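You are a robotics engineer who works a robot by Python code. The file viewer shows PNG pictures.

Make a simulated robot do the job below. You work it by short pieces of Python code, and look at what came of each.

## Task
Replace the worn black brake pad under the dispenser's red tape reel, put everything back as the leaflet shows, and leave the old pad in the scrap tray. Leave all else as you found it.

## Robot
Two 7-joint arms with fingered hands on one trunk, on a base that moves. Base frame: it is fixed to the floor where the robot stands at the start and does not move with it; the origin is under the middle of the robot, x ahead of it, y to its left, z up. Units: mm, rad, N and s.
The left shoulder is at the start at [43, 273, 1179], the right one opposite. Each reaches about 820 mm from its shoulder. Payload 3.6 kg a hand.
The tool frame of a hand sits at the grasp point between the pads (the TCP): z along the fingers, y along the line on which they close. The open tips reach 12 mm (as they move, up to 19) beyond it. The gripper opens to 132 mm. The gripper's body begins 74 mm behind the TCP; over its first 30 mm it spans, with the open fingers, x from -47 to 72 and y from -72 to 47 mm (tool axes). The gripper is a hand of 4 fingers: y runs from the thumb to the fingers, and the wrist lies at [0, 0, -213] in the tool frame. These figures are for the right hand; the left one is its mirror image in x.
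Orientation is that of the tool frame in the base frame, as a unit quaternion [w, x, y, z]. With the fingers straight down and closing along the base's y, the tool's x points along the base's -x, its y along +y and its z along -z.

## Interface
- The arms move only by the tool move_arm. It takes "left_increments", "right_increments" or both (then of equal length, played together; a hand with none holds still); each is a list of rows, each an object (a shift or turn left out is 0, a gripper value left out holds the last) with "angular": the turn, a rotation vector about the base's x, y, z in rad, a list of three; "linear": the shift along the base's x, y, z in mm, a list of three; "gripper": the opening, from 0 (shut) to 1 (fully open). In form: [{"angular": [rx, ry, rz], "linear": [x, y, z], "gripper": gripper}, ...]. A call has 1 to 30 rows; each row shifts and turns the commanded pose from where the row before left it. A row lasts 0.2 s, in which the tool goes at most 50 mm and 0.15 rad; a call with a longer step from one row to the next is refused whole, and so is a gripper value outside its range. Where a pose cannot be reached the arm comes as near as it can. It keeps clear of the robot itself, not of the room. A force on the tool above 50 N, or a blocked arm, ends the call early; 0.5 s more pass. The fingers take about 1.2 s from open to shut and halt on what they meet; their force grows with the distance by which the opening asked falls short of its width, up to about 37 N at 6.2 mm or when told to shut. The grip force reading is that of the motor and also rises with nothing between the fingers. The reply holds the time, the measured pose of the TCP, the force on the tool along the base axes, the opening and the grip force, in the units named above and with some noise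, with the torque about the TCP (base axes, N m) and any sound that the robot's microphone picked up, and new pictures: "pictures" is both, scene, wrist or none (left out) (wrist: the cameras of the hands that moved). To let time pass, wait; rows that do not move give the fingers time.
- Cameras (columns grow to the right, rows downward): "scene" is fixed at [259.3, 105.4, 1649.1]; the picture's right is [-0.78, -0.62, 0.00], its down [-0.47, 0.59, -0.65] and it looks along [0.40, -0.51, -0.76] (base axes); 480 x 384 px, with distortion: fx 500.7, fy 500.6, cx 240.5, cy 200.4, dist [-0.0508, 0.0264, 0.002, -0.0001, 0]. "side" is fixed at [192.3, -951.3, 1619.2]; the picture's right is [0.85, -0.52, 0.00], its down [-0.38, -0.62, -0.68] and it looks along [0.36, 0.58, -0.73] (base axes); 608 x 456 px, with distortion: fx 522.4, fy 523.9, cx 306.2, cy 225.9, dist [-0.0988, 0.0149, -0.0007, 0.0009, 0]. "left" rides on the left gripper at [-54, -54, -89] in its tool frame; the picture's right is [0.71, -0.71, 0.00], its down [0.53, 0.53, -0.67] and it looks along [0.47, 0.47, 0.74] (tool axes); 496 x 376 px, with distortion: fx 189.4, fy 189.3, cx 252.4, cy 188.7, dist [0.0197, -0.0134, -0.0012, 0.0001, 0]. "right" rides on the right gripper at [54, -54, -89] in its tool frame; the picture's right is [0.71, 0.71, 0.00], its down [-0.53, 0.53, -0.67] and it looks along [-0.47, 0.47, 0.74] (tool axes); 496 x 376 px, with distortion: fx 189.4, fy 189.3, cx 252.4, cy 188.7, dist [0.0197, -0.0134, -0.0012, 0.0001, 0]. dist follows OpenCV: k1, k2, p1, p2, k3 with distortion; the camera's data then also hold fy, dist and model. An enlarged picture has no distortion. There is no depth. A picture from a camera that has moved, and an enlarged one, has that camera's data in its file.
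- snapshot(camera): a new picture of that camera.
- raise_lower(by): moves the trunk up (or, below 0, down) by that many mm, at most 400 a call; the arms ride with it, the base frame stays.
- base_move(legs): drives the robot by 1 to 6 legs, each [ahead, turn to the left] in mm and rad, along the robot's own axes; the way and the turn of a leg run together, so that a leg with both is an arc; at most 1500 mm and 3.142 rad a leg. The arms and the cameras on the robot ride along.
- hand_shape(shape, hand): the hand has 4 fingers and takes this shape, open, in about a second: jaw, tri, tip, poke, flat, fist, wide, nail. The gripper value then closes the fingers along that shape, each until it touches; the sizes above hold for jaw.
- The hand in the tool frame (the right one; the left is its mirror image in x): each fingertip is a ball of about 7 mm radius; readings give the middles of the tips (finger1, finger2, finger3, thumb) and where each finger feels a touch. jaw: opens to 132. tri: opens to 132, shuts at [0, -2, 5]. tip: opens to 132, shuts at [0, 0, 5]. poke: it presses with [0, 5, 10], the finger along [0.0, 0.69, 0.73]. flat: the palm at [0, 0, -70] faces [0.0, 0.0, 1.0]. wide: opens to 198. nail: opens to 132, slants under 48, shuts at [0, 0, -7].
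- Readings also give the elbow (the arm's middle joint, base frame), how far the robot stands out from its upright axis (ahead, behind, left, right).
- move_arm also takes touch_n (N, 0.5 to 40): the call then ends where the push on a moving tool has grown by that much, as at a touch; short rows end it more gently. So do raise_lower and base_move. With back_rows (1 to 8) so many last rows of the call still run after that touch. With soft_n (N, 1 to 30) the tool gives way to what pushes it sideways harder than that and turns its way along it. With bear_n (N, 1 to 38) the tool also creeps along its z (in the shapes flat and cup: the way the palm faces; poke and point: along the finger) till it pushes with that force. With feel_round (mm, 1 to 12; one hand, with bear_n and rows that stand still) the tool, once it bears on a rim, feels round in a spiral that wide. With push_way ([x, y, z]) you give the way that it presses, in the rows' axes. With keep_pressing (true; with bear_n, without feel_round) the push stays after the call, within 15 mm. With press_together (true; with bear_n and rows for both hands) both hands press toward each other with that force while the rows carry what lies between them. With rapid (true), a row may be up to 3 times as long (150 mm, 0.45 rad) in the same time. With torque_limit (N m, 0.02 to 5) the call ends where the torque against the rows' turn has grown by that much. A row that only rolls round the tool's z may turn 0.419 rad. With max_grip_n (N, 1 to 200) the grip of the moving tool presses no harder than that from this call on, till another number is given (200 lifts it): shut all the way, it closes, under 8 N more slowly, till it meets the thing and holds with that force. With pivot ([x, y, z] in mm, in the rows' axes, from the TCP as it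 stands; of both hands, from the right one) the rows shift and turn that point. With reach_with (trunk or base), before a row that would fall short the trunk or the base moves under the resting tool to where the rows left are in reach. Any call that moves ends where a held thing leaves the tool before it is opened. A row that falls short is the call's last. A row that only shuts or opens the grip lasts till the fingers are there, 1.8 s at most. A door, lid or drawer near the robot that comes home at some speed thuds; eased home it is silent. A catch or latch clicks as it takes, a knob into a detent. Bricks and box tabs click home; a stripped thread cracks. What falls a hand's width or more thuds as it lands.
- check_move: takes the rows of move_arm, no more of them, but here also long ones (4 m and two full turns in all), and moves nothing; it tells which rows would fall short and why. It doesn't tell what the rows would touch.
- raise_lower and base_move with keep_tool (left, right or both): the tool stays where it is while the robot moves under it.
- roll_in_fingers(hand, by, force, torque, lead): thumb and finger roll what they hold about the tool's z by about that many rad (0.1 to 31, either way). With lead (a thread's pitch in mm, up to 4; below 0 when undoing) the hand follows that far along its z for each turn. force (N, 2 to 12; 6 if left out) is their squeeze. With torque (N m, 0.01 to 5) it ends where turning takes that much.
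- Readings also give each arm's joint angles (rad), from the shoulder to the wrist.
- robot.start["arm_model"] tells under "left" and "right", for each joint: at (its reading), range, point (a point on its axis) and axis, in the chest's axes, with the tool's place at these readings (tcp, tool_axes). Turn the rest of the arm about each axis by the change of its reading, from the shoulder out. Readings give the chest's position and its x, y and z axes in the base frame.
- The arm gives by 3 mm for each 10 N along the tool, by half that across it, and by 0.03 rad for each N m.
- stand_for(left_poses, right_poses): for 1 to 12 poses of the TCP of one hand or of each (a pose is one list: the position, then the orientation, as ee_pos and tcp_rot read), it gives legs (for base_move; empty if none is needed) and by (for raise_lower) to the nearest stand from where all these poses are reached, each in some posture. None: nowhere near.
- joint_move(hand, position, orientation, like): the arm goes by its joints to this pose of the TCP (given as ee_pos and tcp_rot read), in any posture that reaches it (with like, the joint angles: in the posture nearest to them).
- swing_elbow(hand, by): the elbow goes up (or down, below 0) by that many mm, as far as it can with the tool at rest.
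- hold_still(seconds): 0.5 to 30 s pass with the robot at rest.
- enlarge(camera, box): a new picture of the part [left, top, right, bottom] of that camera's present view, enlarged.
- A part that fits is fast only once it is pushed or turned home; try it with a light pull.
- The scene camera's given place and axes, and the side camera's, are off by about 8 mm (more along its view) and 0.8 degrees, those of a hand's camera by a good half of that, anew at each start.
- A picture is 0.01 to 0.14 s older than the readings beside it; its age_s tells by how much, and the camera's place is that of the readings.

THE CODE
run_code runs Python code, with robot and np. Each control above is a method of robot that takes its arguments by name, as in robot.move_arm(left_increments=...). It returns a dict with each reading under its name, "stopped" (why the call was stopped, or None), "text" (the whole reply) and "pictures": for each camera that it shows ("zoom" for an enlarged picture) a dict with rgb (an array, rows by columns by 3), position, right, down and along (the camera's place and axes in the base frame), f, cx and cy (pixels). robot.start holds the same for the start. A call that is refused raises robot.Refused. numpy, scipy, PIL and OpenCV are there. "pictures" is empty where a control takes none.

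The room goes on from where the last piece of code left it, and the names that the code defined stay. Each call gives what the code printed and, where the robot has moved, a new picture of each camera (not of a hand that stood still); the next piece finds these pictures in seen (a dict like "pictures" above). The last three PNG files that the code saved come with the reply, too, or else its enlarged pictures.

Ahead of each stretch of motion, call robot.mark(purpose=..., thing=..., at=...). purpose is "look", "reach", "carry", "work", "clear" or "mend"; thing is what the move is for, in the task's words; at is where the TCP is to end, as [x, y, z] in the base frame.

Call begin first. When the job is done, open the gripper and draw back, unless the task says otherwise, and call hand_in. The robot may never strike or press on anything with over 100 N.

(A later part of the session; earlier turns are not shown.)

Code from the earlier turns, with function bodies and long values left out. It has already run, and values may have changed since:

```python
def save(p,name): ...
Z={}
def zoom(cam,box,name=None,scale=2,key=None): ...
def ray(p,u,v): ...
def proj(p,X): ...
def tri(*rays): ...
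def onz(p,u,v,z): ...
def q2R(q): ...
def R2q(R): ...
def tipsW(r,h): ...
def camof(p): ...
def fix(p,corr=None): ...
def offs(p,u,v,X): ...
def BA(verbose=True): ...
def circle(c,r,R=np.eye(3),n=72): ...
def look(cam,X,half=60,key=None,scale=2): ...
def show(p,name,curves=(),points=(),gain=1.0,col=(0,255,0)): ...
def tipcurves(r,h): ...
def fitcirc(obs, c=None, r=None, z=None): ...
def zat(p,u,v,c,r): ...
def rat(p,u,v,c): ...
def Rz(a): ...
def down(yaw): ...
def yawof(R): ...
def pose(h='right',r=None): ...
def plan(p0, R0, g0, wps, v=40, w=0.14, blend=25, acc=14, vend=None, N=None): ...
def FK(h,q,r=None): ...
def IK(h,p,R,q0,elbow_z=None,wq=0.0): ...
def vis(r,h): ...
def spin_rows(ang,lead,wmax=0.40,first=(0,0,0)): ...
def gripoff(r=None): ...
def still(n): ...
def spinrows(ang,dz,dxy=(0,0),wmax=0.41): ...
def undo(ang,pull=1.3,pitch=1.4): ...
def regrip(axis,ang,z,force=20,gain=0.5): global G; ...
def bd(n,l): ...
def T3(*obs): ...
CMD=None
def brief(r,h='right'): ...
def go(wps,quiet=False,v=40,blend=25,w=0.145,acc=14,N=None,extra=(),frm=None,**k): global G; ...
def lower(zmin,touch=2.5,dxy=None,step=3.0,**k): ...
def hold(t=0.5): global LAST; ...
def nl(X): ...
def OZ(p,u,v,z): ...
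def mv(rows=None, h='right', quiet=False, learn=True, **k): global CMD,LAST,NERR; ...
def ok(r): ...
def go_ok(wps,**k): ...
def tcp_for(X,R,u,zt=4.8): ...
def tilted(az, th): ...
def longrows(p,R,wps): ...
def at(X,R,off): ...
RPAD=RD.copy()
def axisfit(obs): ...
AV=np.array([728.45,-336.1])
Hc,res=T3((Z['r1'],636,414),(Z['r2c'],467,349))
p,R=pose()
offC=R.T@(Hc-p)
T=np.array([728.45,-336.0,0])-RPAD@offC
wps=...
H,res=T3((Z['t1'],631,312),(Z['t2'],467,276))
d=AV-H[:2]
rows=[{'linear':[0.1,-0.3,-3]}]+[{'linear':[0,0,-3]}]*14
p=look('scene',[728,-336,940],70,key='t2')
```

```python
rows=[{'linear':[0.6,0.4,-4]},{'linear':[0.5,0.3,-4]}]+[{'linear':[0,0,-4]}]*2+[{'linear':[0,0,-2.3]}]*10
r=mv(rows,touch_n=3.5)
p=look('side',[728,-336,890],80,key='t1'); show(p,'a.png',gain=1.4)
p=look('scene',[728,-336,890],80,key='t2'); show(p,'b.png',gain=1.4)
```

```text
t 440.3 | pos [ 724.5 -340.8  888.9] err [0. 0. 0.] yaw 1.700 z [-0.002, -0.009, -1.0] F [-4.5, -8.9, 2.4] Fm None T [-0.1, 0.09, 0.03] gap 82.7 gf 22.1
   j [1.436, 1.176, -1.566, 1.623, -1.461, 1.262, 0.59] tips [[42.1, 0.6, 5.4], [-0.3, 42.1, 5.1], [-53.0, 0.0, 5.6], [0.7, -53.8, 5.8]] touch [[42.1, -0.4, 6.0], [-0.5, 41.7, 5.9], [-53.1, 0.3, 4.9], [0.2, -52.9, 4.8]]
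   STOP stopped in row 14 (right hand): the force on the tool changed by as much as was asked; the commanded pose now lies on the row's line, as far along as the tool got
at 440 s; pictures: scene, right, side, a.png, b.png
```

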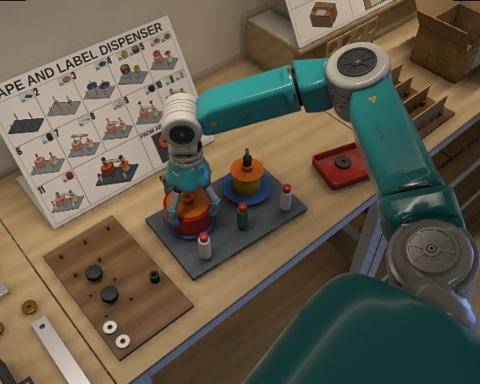

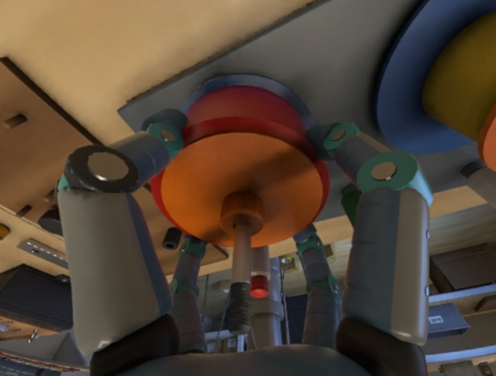

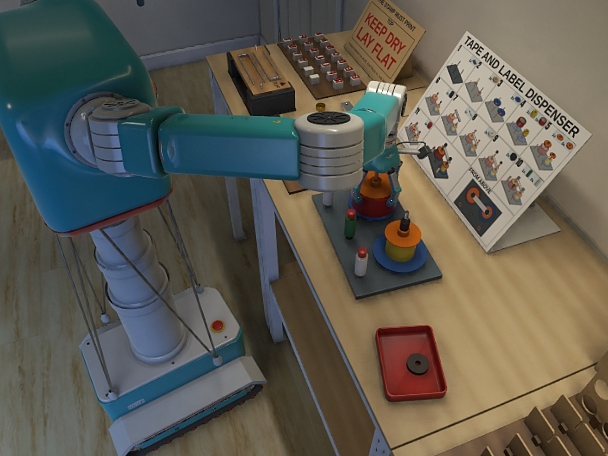

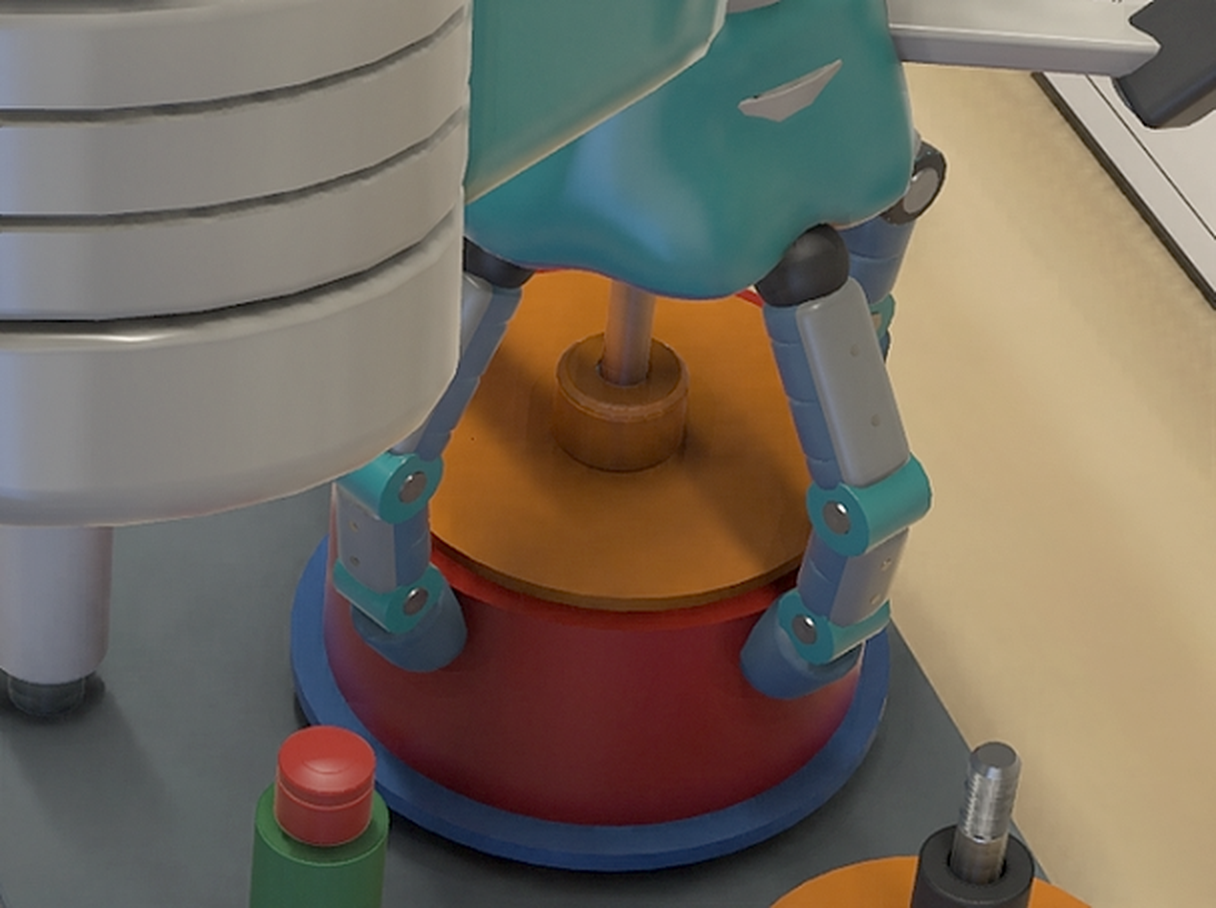

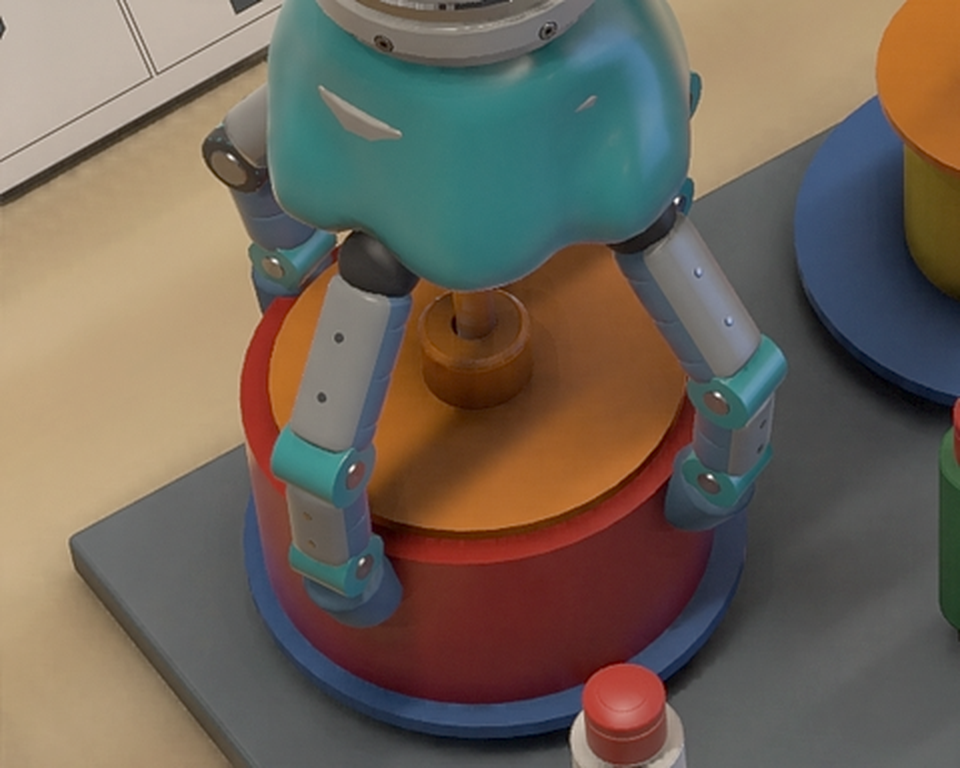

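```python
robot.mark(purpose='clear',thing='red tape reel with its orange cap',at=[727,-337,985])
r=mv([{'gripper':114/132}]); G=114/132
p=look('side',[728,-336,880],80,key='t1'); show(p,'a.png',gain=1.4)
p=look('scene',[728,-336,880],80,key='t2'); show(p,'b.png',gain=1.4)
p=look('scene',[688,-190,840],35,key='s2'); show(p,'c.png',gain=1.4)
```

```text
t 442.7 | pos [ 723.4 -340.8  888. ] err [-1.1  0.  -0.9] yaw 1.698 z [-0.005, -0.012, -1.0] F [0.2, 0.5, -0.1] Fm [-0.35, -0.71, 0.25] T [-0.02, -0.04, 0.02] gap 111.5 gf 0.1
   j [1.436, 1.176, -1.566, 1.621, -1.457, 1.264, 0.586] tips [[64.5, 0.4, 4.8], [-0.2, 64.3, 4.1], [-63.1, 0.1, 4.9], [0.0, -64.3, 5.7]] touch None
at 443 s; pictures: scene, right, side, a.png, b.png, c.png
```

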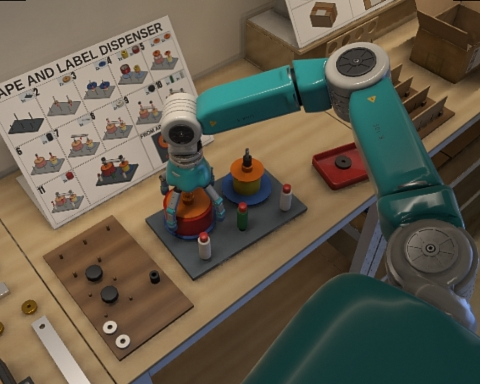

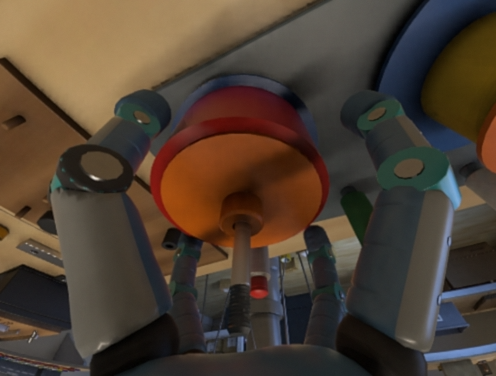

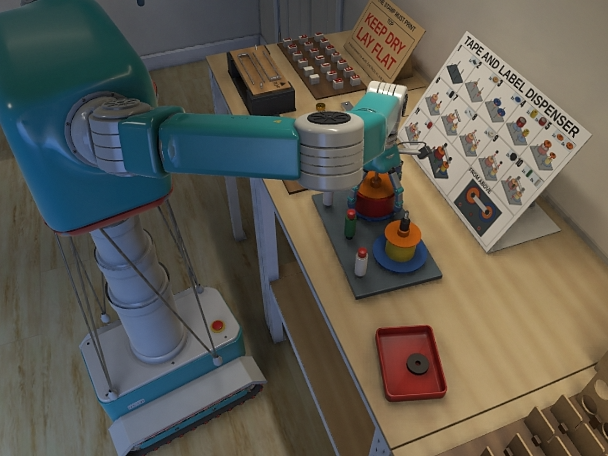

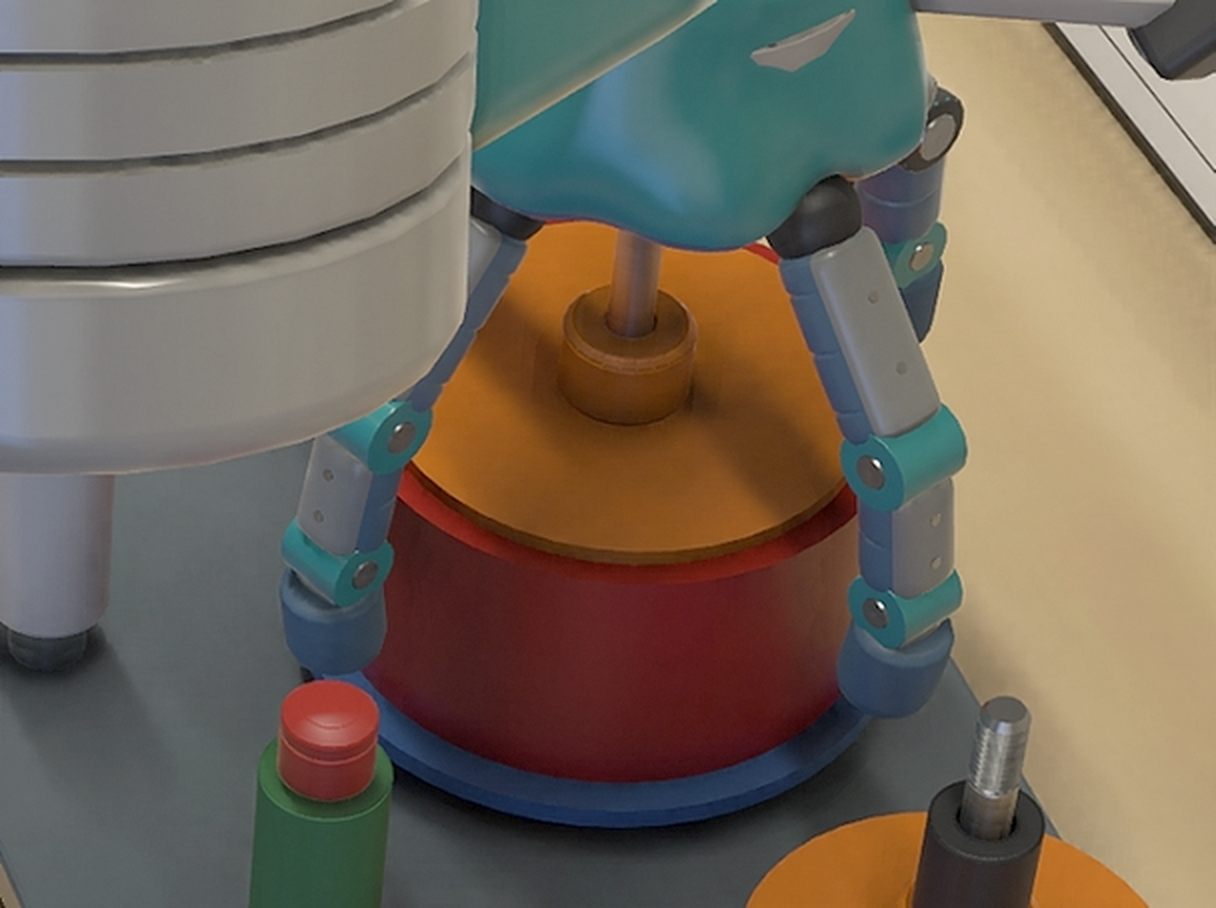

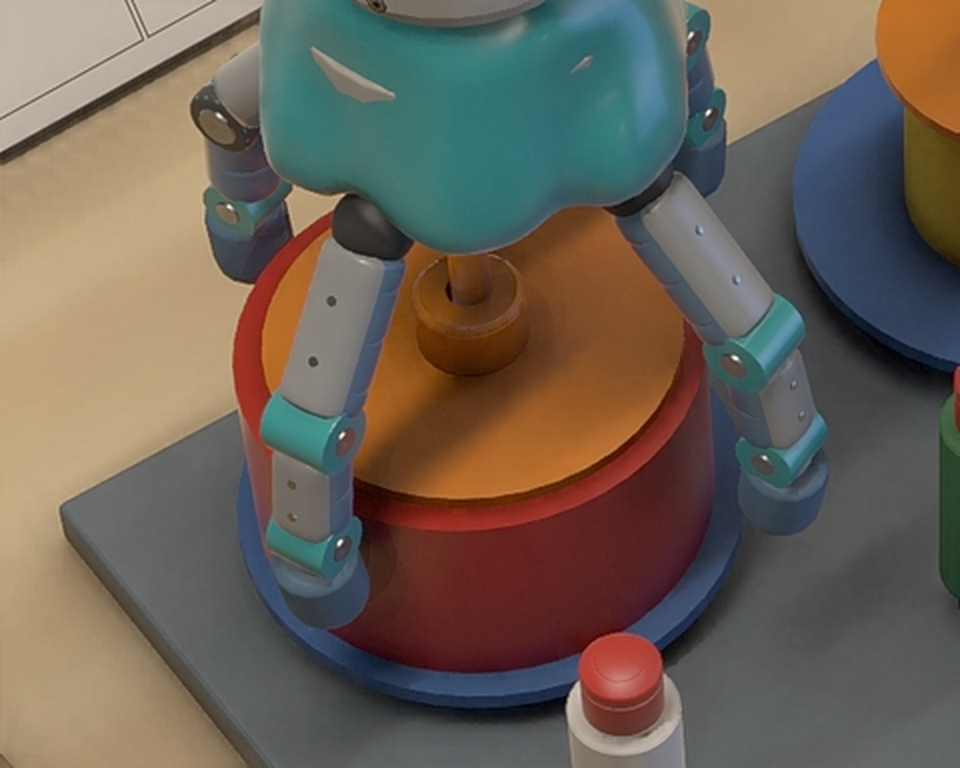

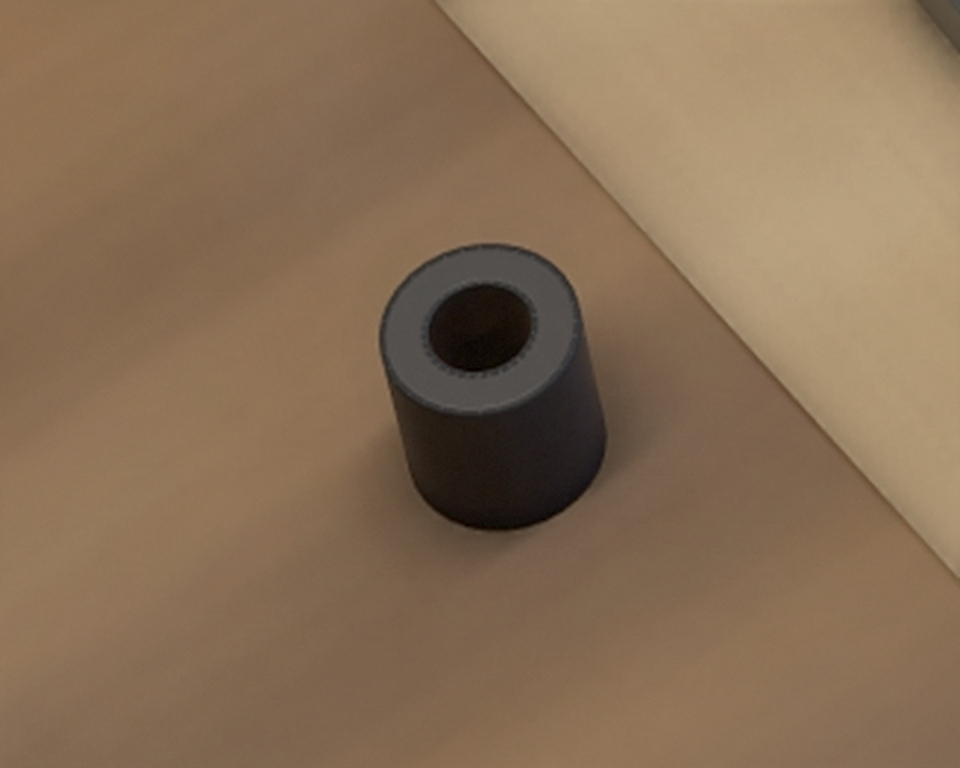

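```python
print('cap hub top',T3((Z['t1'],631,319),(Z['t2'],468,290)))
Xs,res=T3((Z['r1b'],214,676),(Z['s2'],480,326)); print('spacer',Xs,res)
robot.mark(purpose='reach',thing='black spacer',at=[Xs[0],Xs[1],843.5])
wps=[([727,-338,935],RPAD,114/132,20),([727,-336,995],None,80/132),([Xs[0]+5,Xs[1]-20,985],None,40/132),([Xs[0],Xs[1],900],RPAD,36/132),([Xs[0],Xs[1],865],RPAD,36/132,20)]
rows=plan(*CMD,G,wps,v=40,blend=[10,18,45,10],w=0.145,acc=14)
c=robot.check_move(right_increments=rows[:30]); print(len(rows),c['text'][:130].split('\n')[0])
if c['text'].startswith('every row'):
    go_ok(wps,v=40,blend=[10,18,45,10])
    p=look('side',[728,-336,885],85,key='t1'); show(p,'a.png',gain=1.4)
    p=look('scene',[728,-336,885],85,key='t2'); show(p,'b.png',gain=1.4)
    p=zoom('right',[203,135,303,225],'c.png',key='t3')
```

```text
cap hub top (array([ 729.06, -335.06,  911.29]), [0.2, 0.2])
spacer [ 689.21 -191.22  848.57] [0.0, 0.0]
13 every row is in reach
t 445.8 | pos [ 692.3 -186.8  863.1] err [ 1.55  2.21 -0.95] yaw 1.698 z [0.005, 0.009, -1.0] F [-0.4, -0.4, 0.0] Fm None T [0.03, 0.01, -0.01] gap 36.7 gf 0.1
   j [1.48, 0.888, -1.576, 1.747, -1.564, 1.232, 1.025] tips [[24.0, -0.6, 5.0], [-0.7, 24.0, 4.7], [-23.8, 0.3, 5.1], [1.0, -23.3, 4.4]] touch None
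at 446 s; pictures: scene, right, side, a.png, b.png, c.png
```

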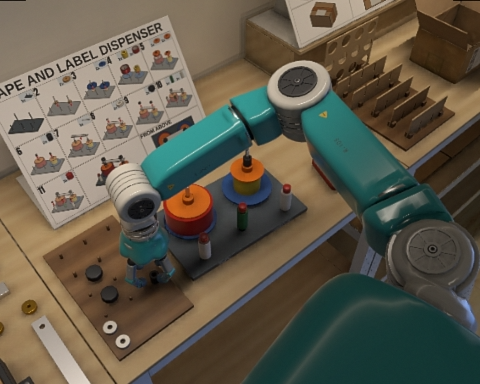

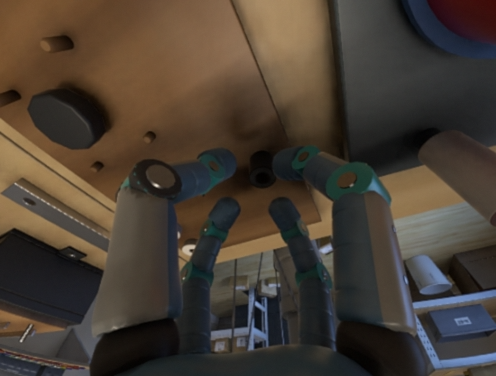

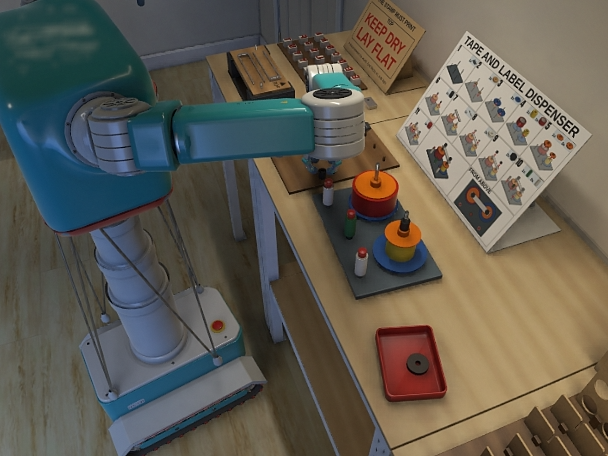

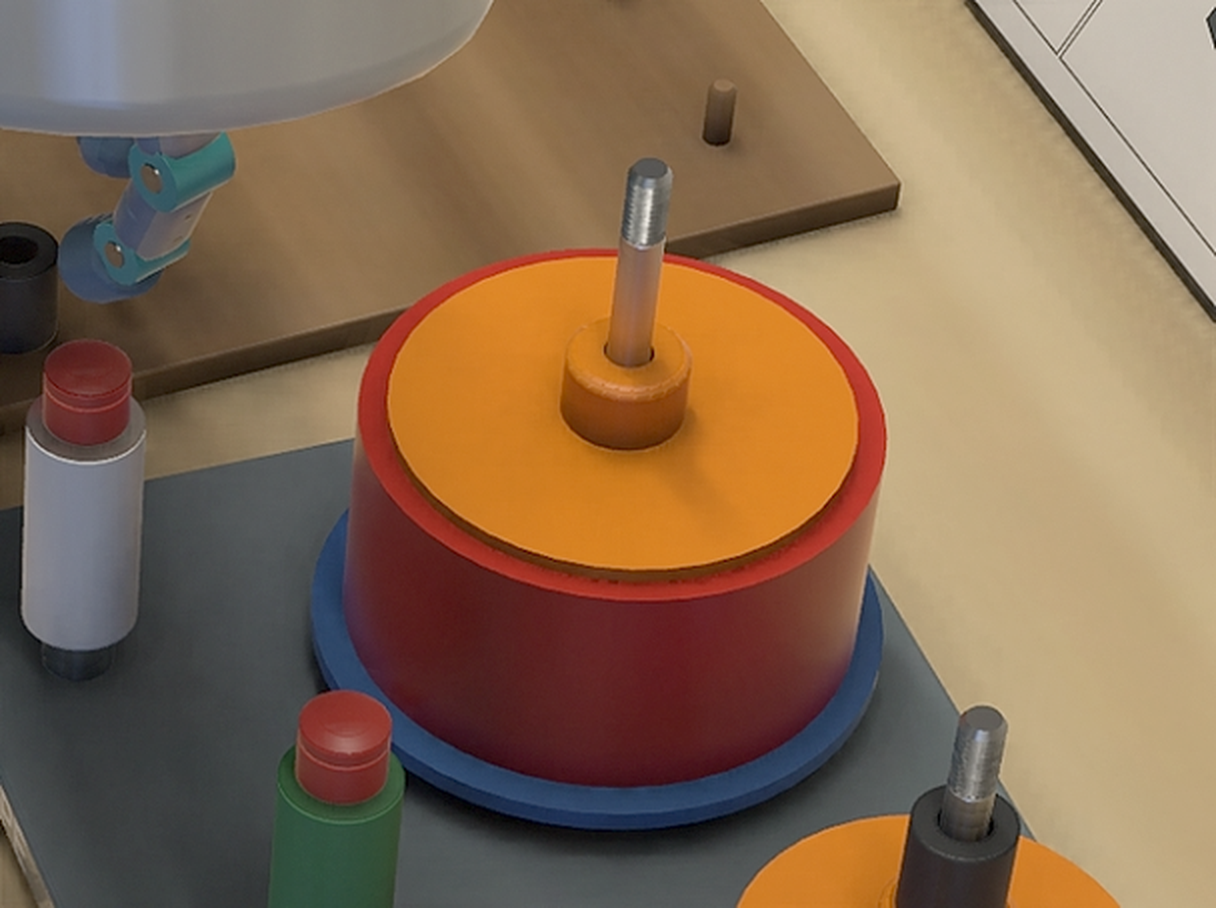

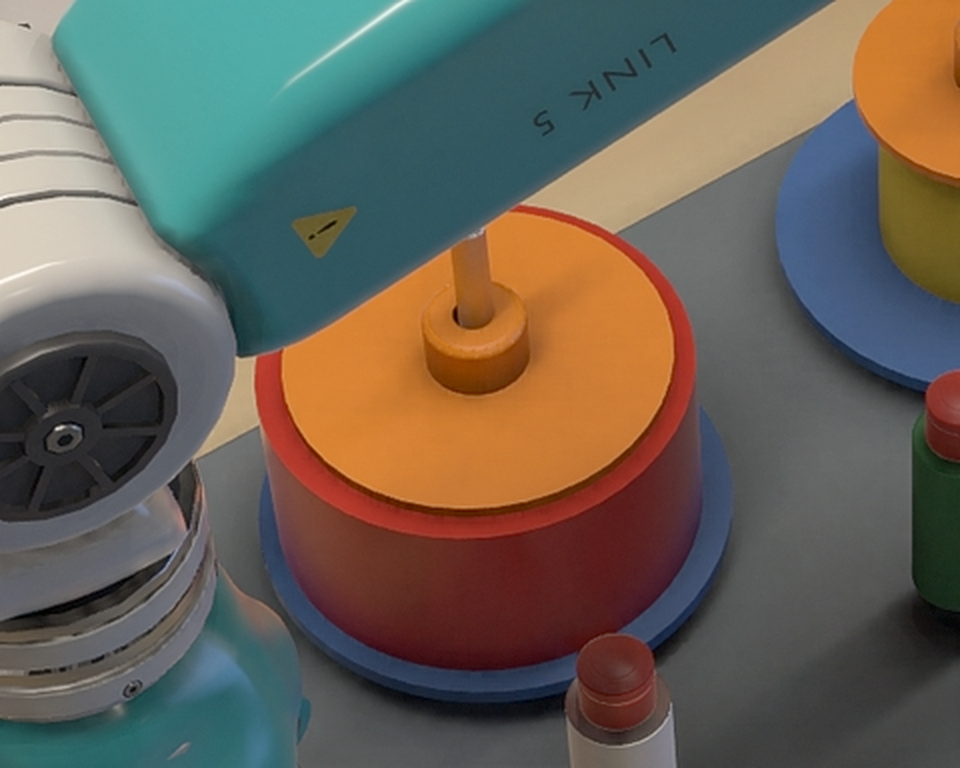

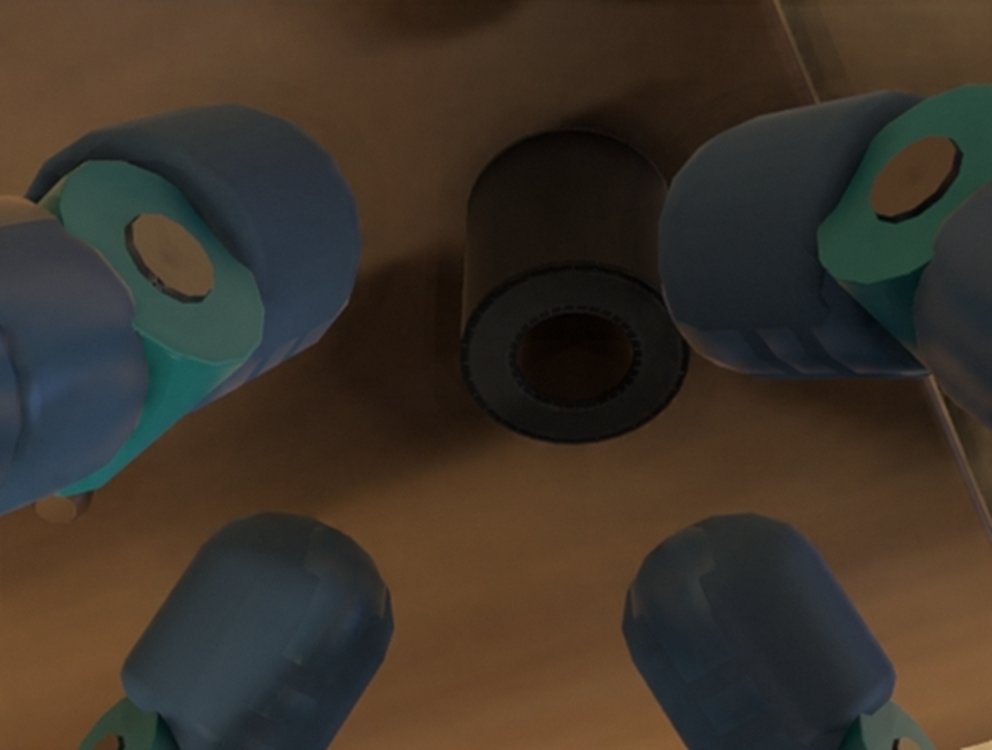

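```python
CMD=list(pose()); NERR=1
r=go([([Xs[0],Xs[1],858],RPAD,None,6),([Xs[0],Xs[1],843.8],RPAD,None,5)],blend=3,touch_n=3)
p=zoom('right',[203,135,303,225],'c.png',key='t3')
if not r['stopped'] and np.linalg.norm(pose()[0][:2]-Xs[:2])<2.5:
    r=mv([{'gripper':0.0},{}],max_grip_n=12); G=0.0
    print(gripoff())
    p=zoom('right',[203,135,303,225],'b.png',key='t3')
```

```text
t 447.3 | pos [ 688.5 -191.7  846.7] err [-0.35 -0.24  1.45] yaw 1.698 z [-0.002, 0.001, -1.0] F [0.5, 0.4, 0.2] Fm None T [-0.03, -0.01, -0.01] gap 36.7 gf 0.0
   j [1.449, 0.878, -1.592, 1.735, -1.588, 1.213, 1.021] tips [[24.9, 1.0, 5.7], [-0.7, 24.0, 4.7], [-25.0, -0.5, 5.2], [0.1, -25.2, 4.8]] touch None
t 449.0 | pos [ 689.7 -190.4  845.5] err [0.85 1.06 0.25] yaw 1.698 z [-0.002, 0.001, -1.0] F [0.7, 0.7, 0.8] Fm [0.06, 0.14, 0.21] T [-0.02, 0.01, -0.02] gap 14.5 gf 12.2
   j [1.449, 0.876, -1.592, 1.735, -1.59, 1.213, 1.021] tips [[10.9, -0.7, 4.4], [-0.8, 11.9, 4.9], [-11.7, -0.6, 4.7], [-1.0, -12.8, 4.1]] touch [[8.3, -1.0, 4.5], [0.0, 8.0, 5.3], [-8.6, -0.9, 4.3], [-0.2, -8.9, 3.7]]
[-0.4  -0.45  0.  ]
at 449 s; pictures: scene, right, side, c.png, b.png
```

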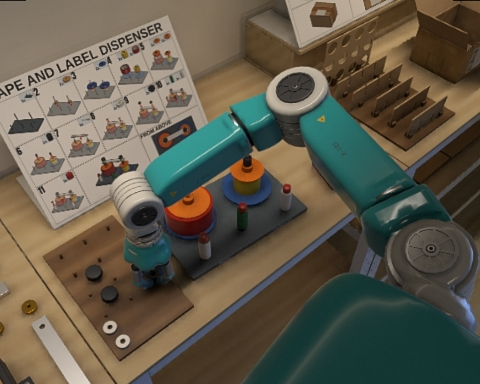

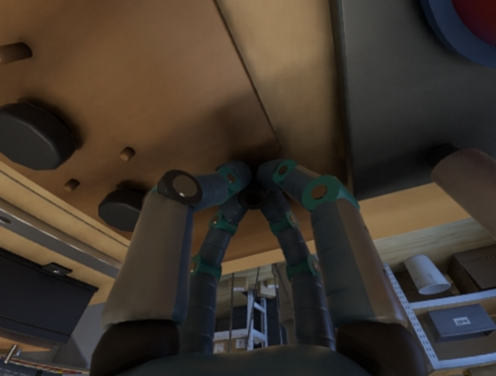

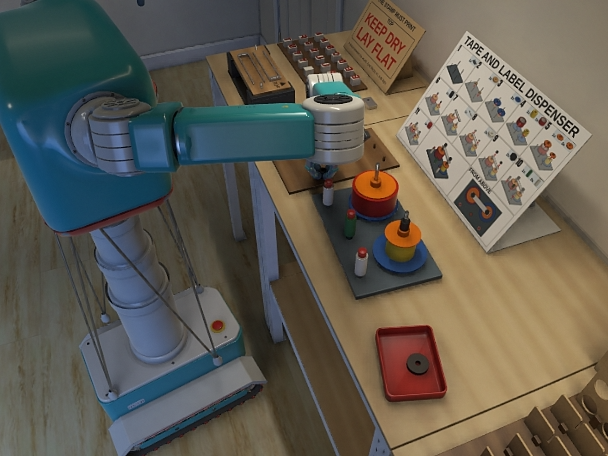

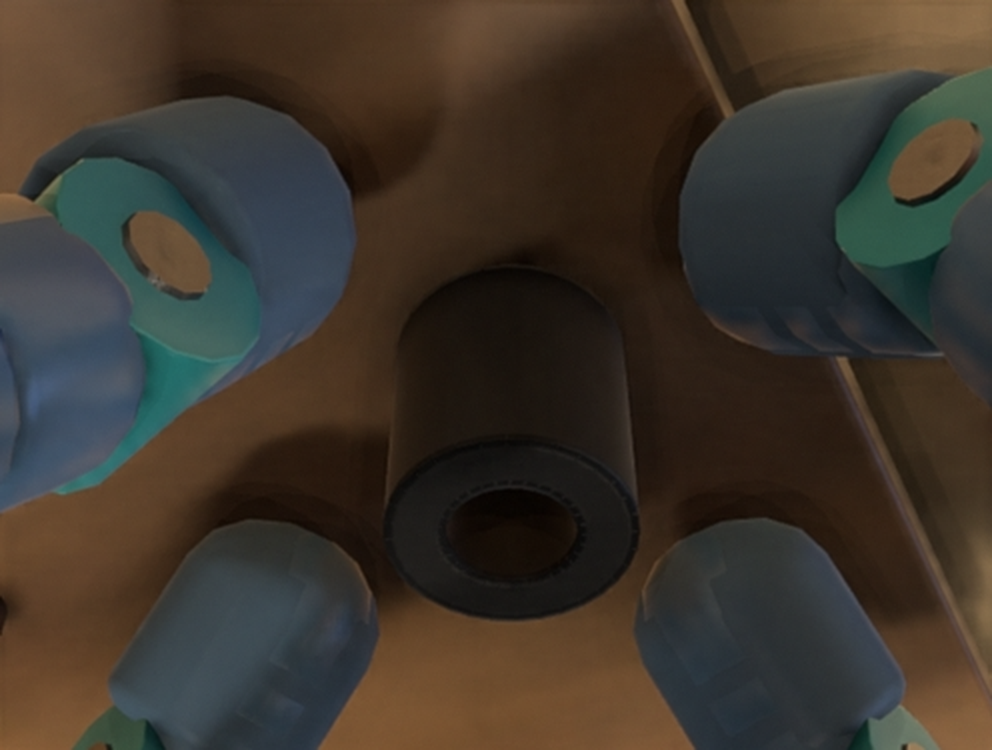

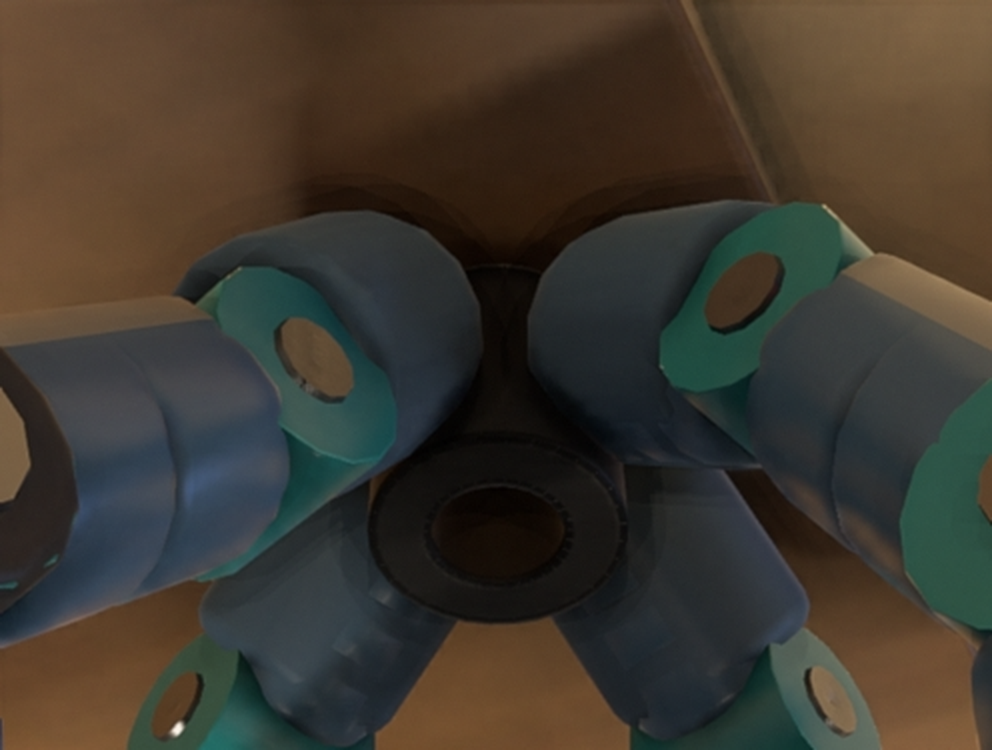

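```python
offS=np.array([-0.4,-0.45,0]); T=np.array([728.3,-335.8,0])-RPAD@offS
robot.mark(purpose='carry',thing='black spacer',at=[T[0],T[1],929])
wps=[(CMD[0]+[0,0,25],None,None,14),(CMD[0]+[3,-10,150],None,None),([T[0]-2,T[1]+8,1000],None,None),([T[0],T[1],978],RPAD,None,10)]
go(wps,v=40,blend=[10,50,12],acc=12,extra=[{},{}])
p=look('side',[728,-336,962],35,key='t1'); show(p,'a.png',gain=1.6)
p=look('scene',[728,-336,962],35,key='t2'); show(p,'b.png',gain=1.6)
```

```text
t 452.1 | pos [ 727.  -336.6  978.2] err [-0.6  -0.23  0.13] yaw 1.700 z [0.002, -0.001, -1.0] F [0.3, -0.7, 0.6] Fm [0.07, 0.52, -0.31] T [-0.02, 0.0, -0.05] gap 14.5 gf 12.2
   j [1.567, 1.23, -1.487, 1.627, -1.36, 1.435, 0.569] tips [[10.9, -0.7, 4.4], [-0.8, 11.9, 4.9], [-13.4, -0.4, 5.1], [-1.0, -12.8, 4.1]] touch [[8.3, 0.2, 5.3], [0.3, 7.7, 5.3], [-9.1, 0.3, 4.7], [0.3, -9.4, 4.1]]
at 452 s; pictures: scene, right, side, a.png, b.png
```

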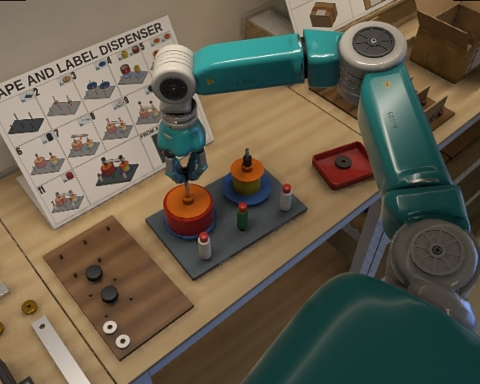

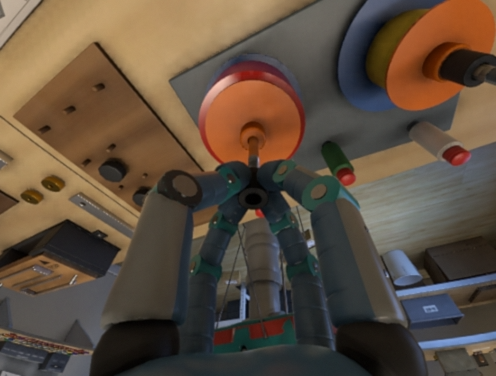

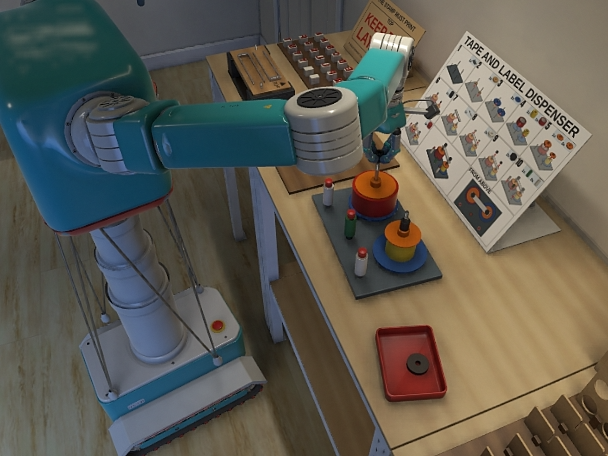

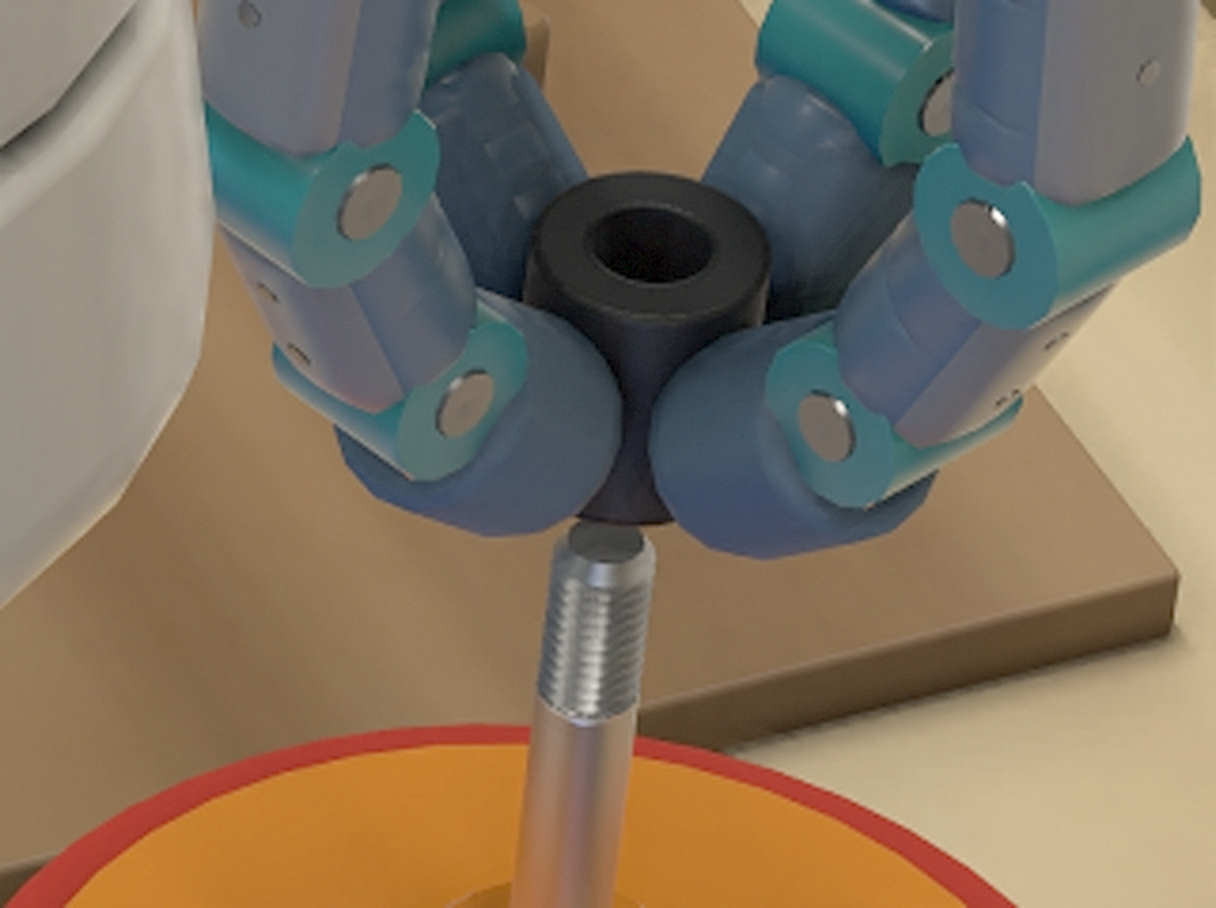

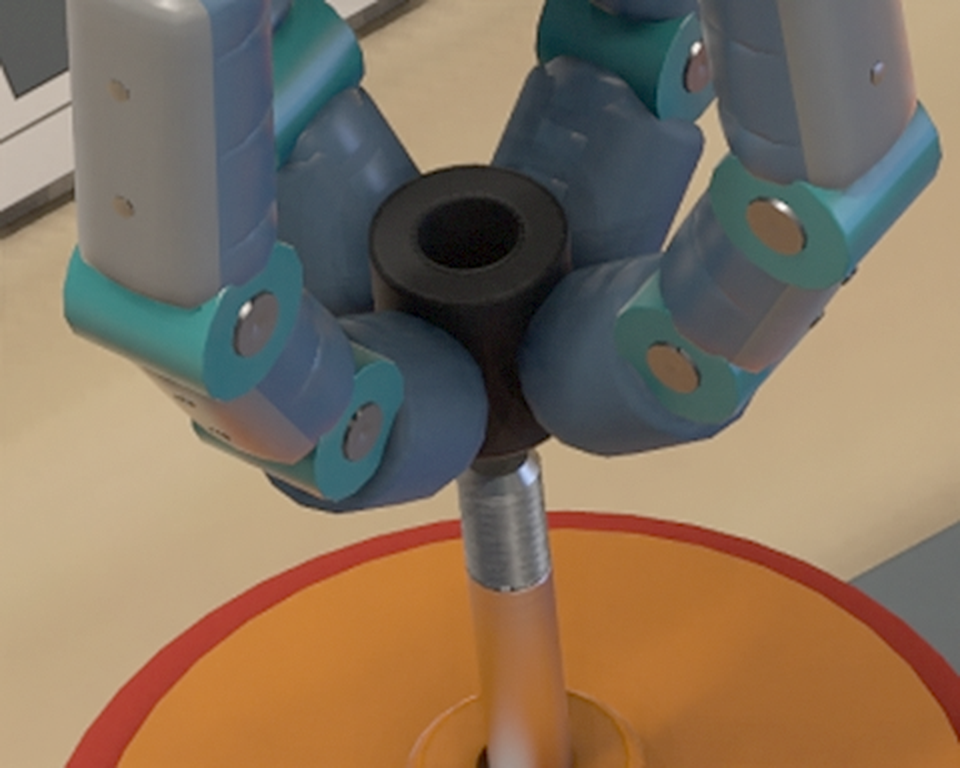

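```python
ax,res=axisfit([(Z['t1'],605,541),(Z['t1'],588,705),(Z['t1'],565,880),(Z['t2'],511,578),(Z['t2'],526,750)]); print(ax,res)
H,res=T3((Z['t1'],651,245),(Z['t2'],468,233)); print(H,res)
d=ax-H[:2]; print('vision says',d,'| CMD says',(T-CMD[0])[:2], 'pose says',(T-pose()[0])[:2])
d=0.6*d+0.4*(T-CMD[0])[:2]
if np.linalg.norm(d)<2:
    rows=[{'linear':[d[0],d[1],-2]}]+[{'linear':[0,0,-2.5]}]*20
    r=mv(rows,touch_n=4)
    p=look('side',[728,-336,935],45,key='t1'); show(p,'a.png',gain=1.6)
    p=look('scene',[728,-336,935],45,key='t2'); show(p,'b.png',gain=1.6)
```

```text
[ 728.71 -335.65] [-0.15  0.12  0.03  0.22 -0.22]
[ 729.13 -335.81  982.79] [0.2, 0.2]
vision says [-0.42  0.16] | CMD says [0.3  0.12] pose says [0.91 0.35]
t 455.0 | pos [ 726.9 -335.6  954. ] err [0. 0. 0.] yaw 1.698 z [0.002, -0.001, -1.0] F [-0.1, 0.3, -0.5] Fm None T [0.02, 0.01, -0.02] gap 14.6 gf 12.1
   j [1.525, 1.216, -1.497, 1.634, -1.391, 1.389, 0.581] tips [[12.3, 0.3, 5.2], [-0.8, 11.9, 4.9], [-12.2, -0.3, 3.9], [-1.0, -12.8, 4.1]] touch [[8.3, -0.3, 4.8], [0.3, 7.8, 5.6], [-8.9, 0.1, 3.2], [0.0, -9.6, 3.2]]
   STOP stopped in row 12 (right hand): the force on the tool changed by as much as was asked; the commanded pose now lies on the row's line, as far along as the tool got
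at 455 s; pictures: scene, right, side, a.png, b.png
```

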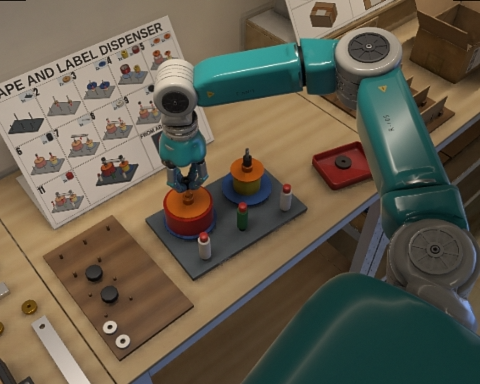

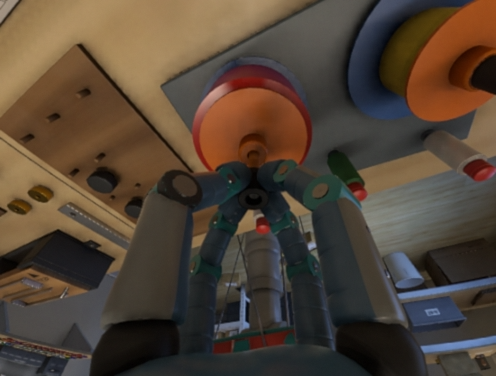

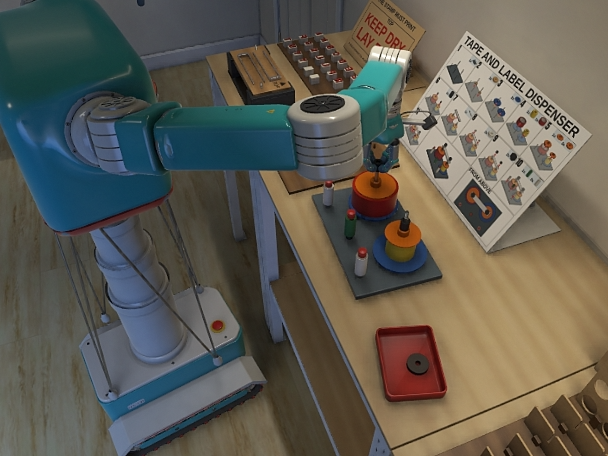

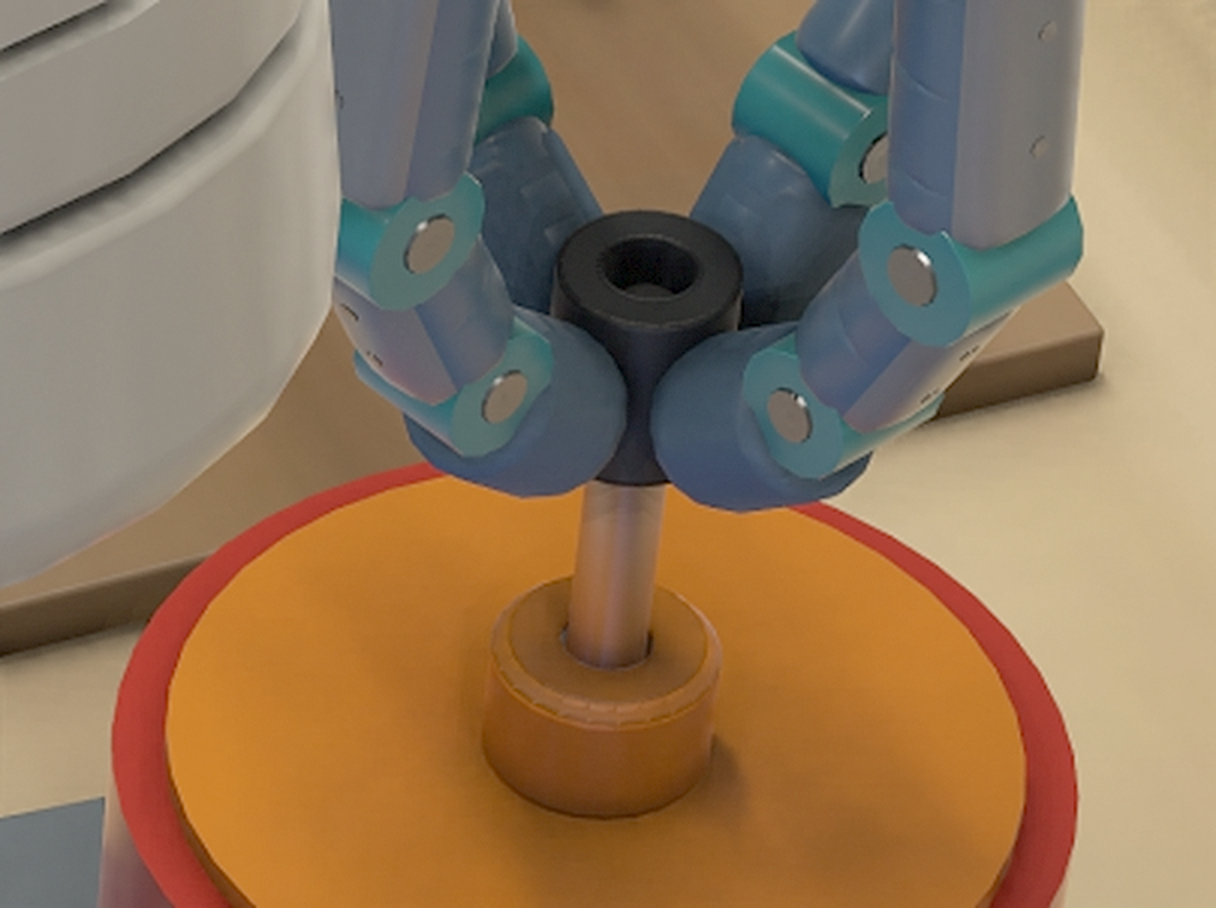

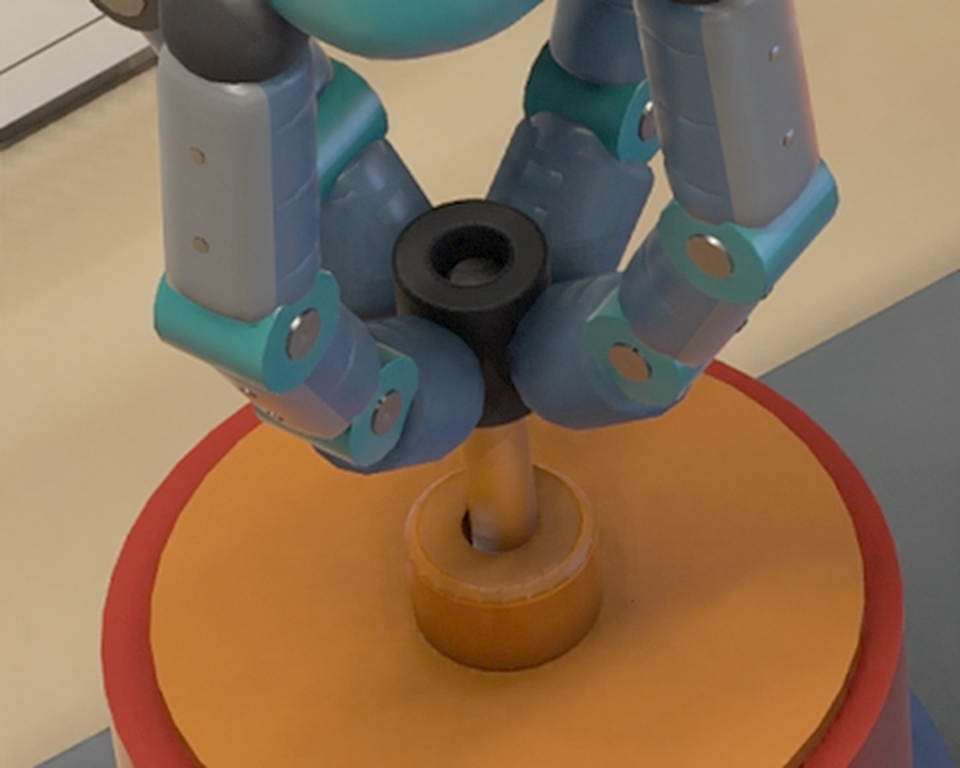

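```python
ax,res=axisfit([(Z['t1'],622,495),(Z['t1'],610,630),(Z['t2'],497,435),(Z['t2'],505,520)]); print(ax,res)
H,res=T3((Z['t1'],650,265),(Z['t2'],472,254)); print(H,res)
d=ax-H[:2]; print(d)
d=np.clip(d,-0.8,0.8)
rows=[{'linear':[d[0],d[1],0]}]+[{'linear':[0,0,-1.5]}]*3+[{'linear':[0,0,-2.8]}]*9
r=mv(rows,touch_n=4)
p=look('side',[728,-336,935],45,key='t1'); show(p,'a.png',gain=1.6)
p=look('scene',[728,-336,935],45,key='t2'); show(p,'b.png',gain=1.6)
```

```text
[ 728.48 -335.83] [-0.24  0.24  0.1  -0.1 ]
[ 728.48 -335.11  958.74] [0.3, 0.3]
[ 0.   -0.71]
t 458.1 | pos [ 727.  -336.8  926.7] err [ 0.1  -0.49  2.4 ] yaw 1.700 z [0.002, -0.001, -1.0] F [0.1, -0.2, 3.5] Fm None T [0.04, -0.03, 0.02] gap 14.8 gf 11.7
   j [1.477, 1.199, -1.511, 1.628, -1.426, 1.339, 0.583] tips [[11.2, 0.0, 5.0], [-0.8, 11.9, 4.9], [-12.2, -0.3, 3.9], [-1.0, -12.8, 4.1]] touch [[7.6, 0.0, 5.0], [-0.3, 7.8, 4.6], [-9.5, -0.4, 5.2], [0.3, -9.4, 4.0]]
at 458 s; pictures: scene, right, side, a.png, b.png
```

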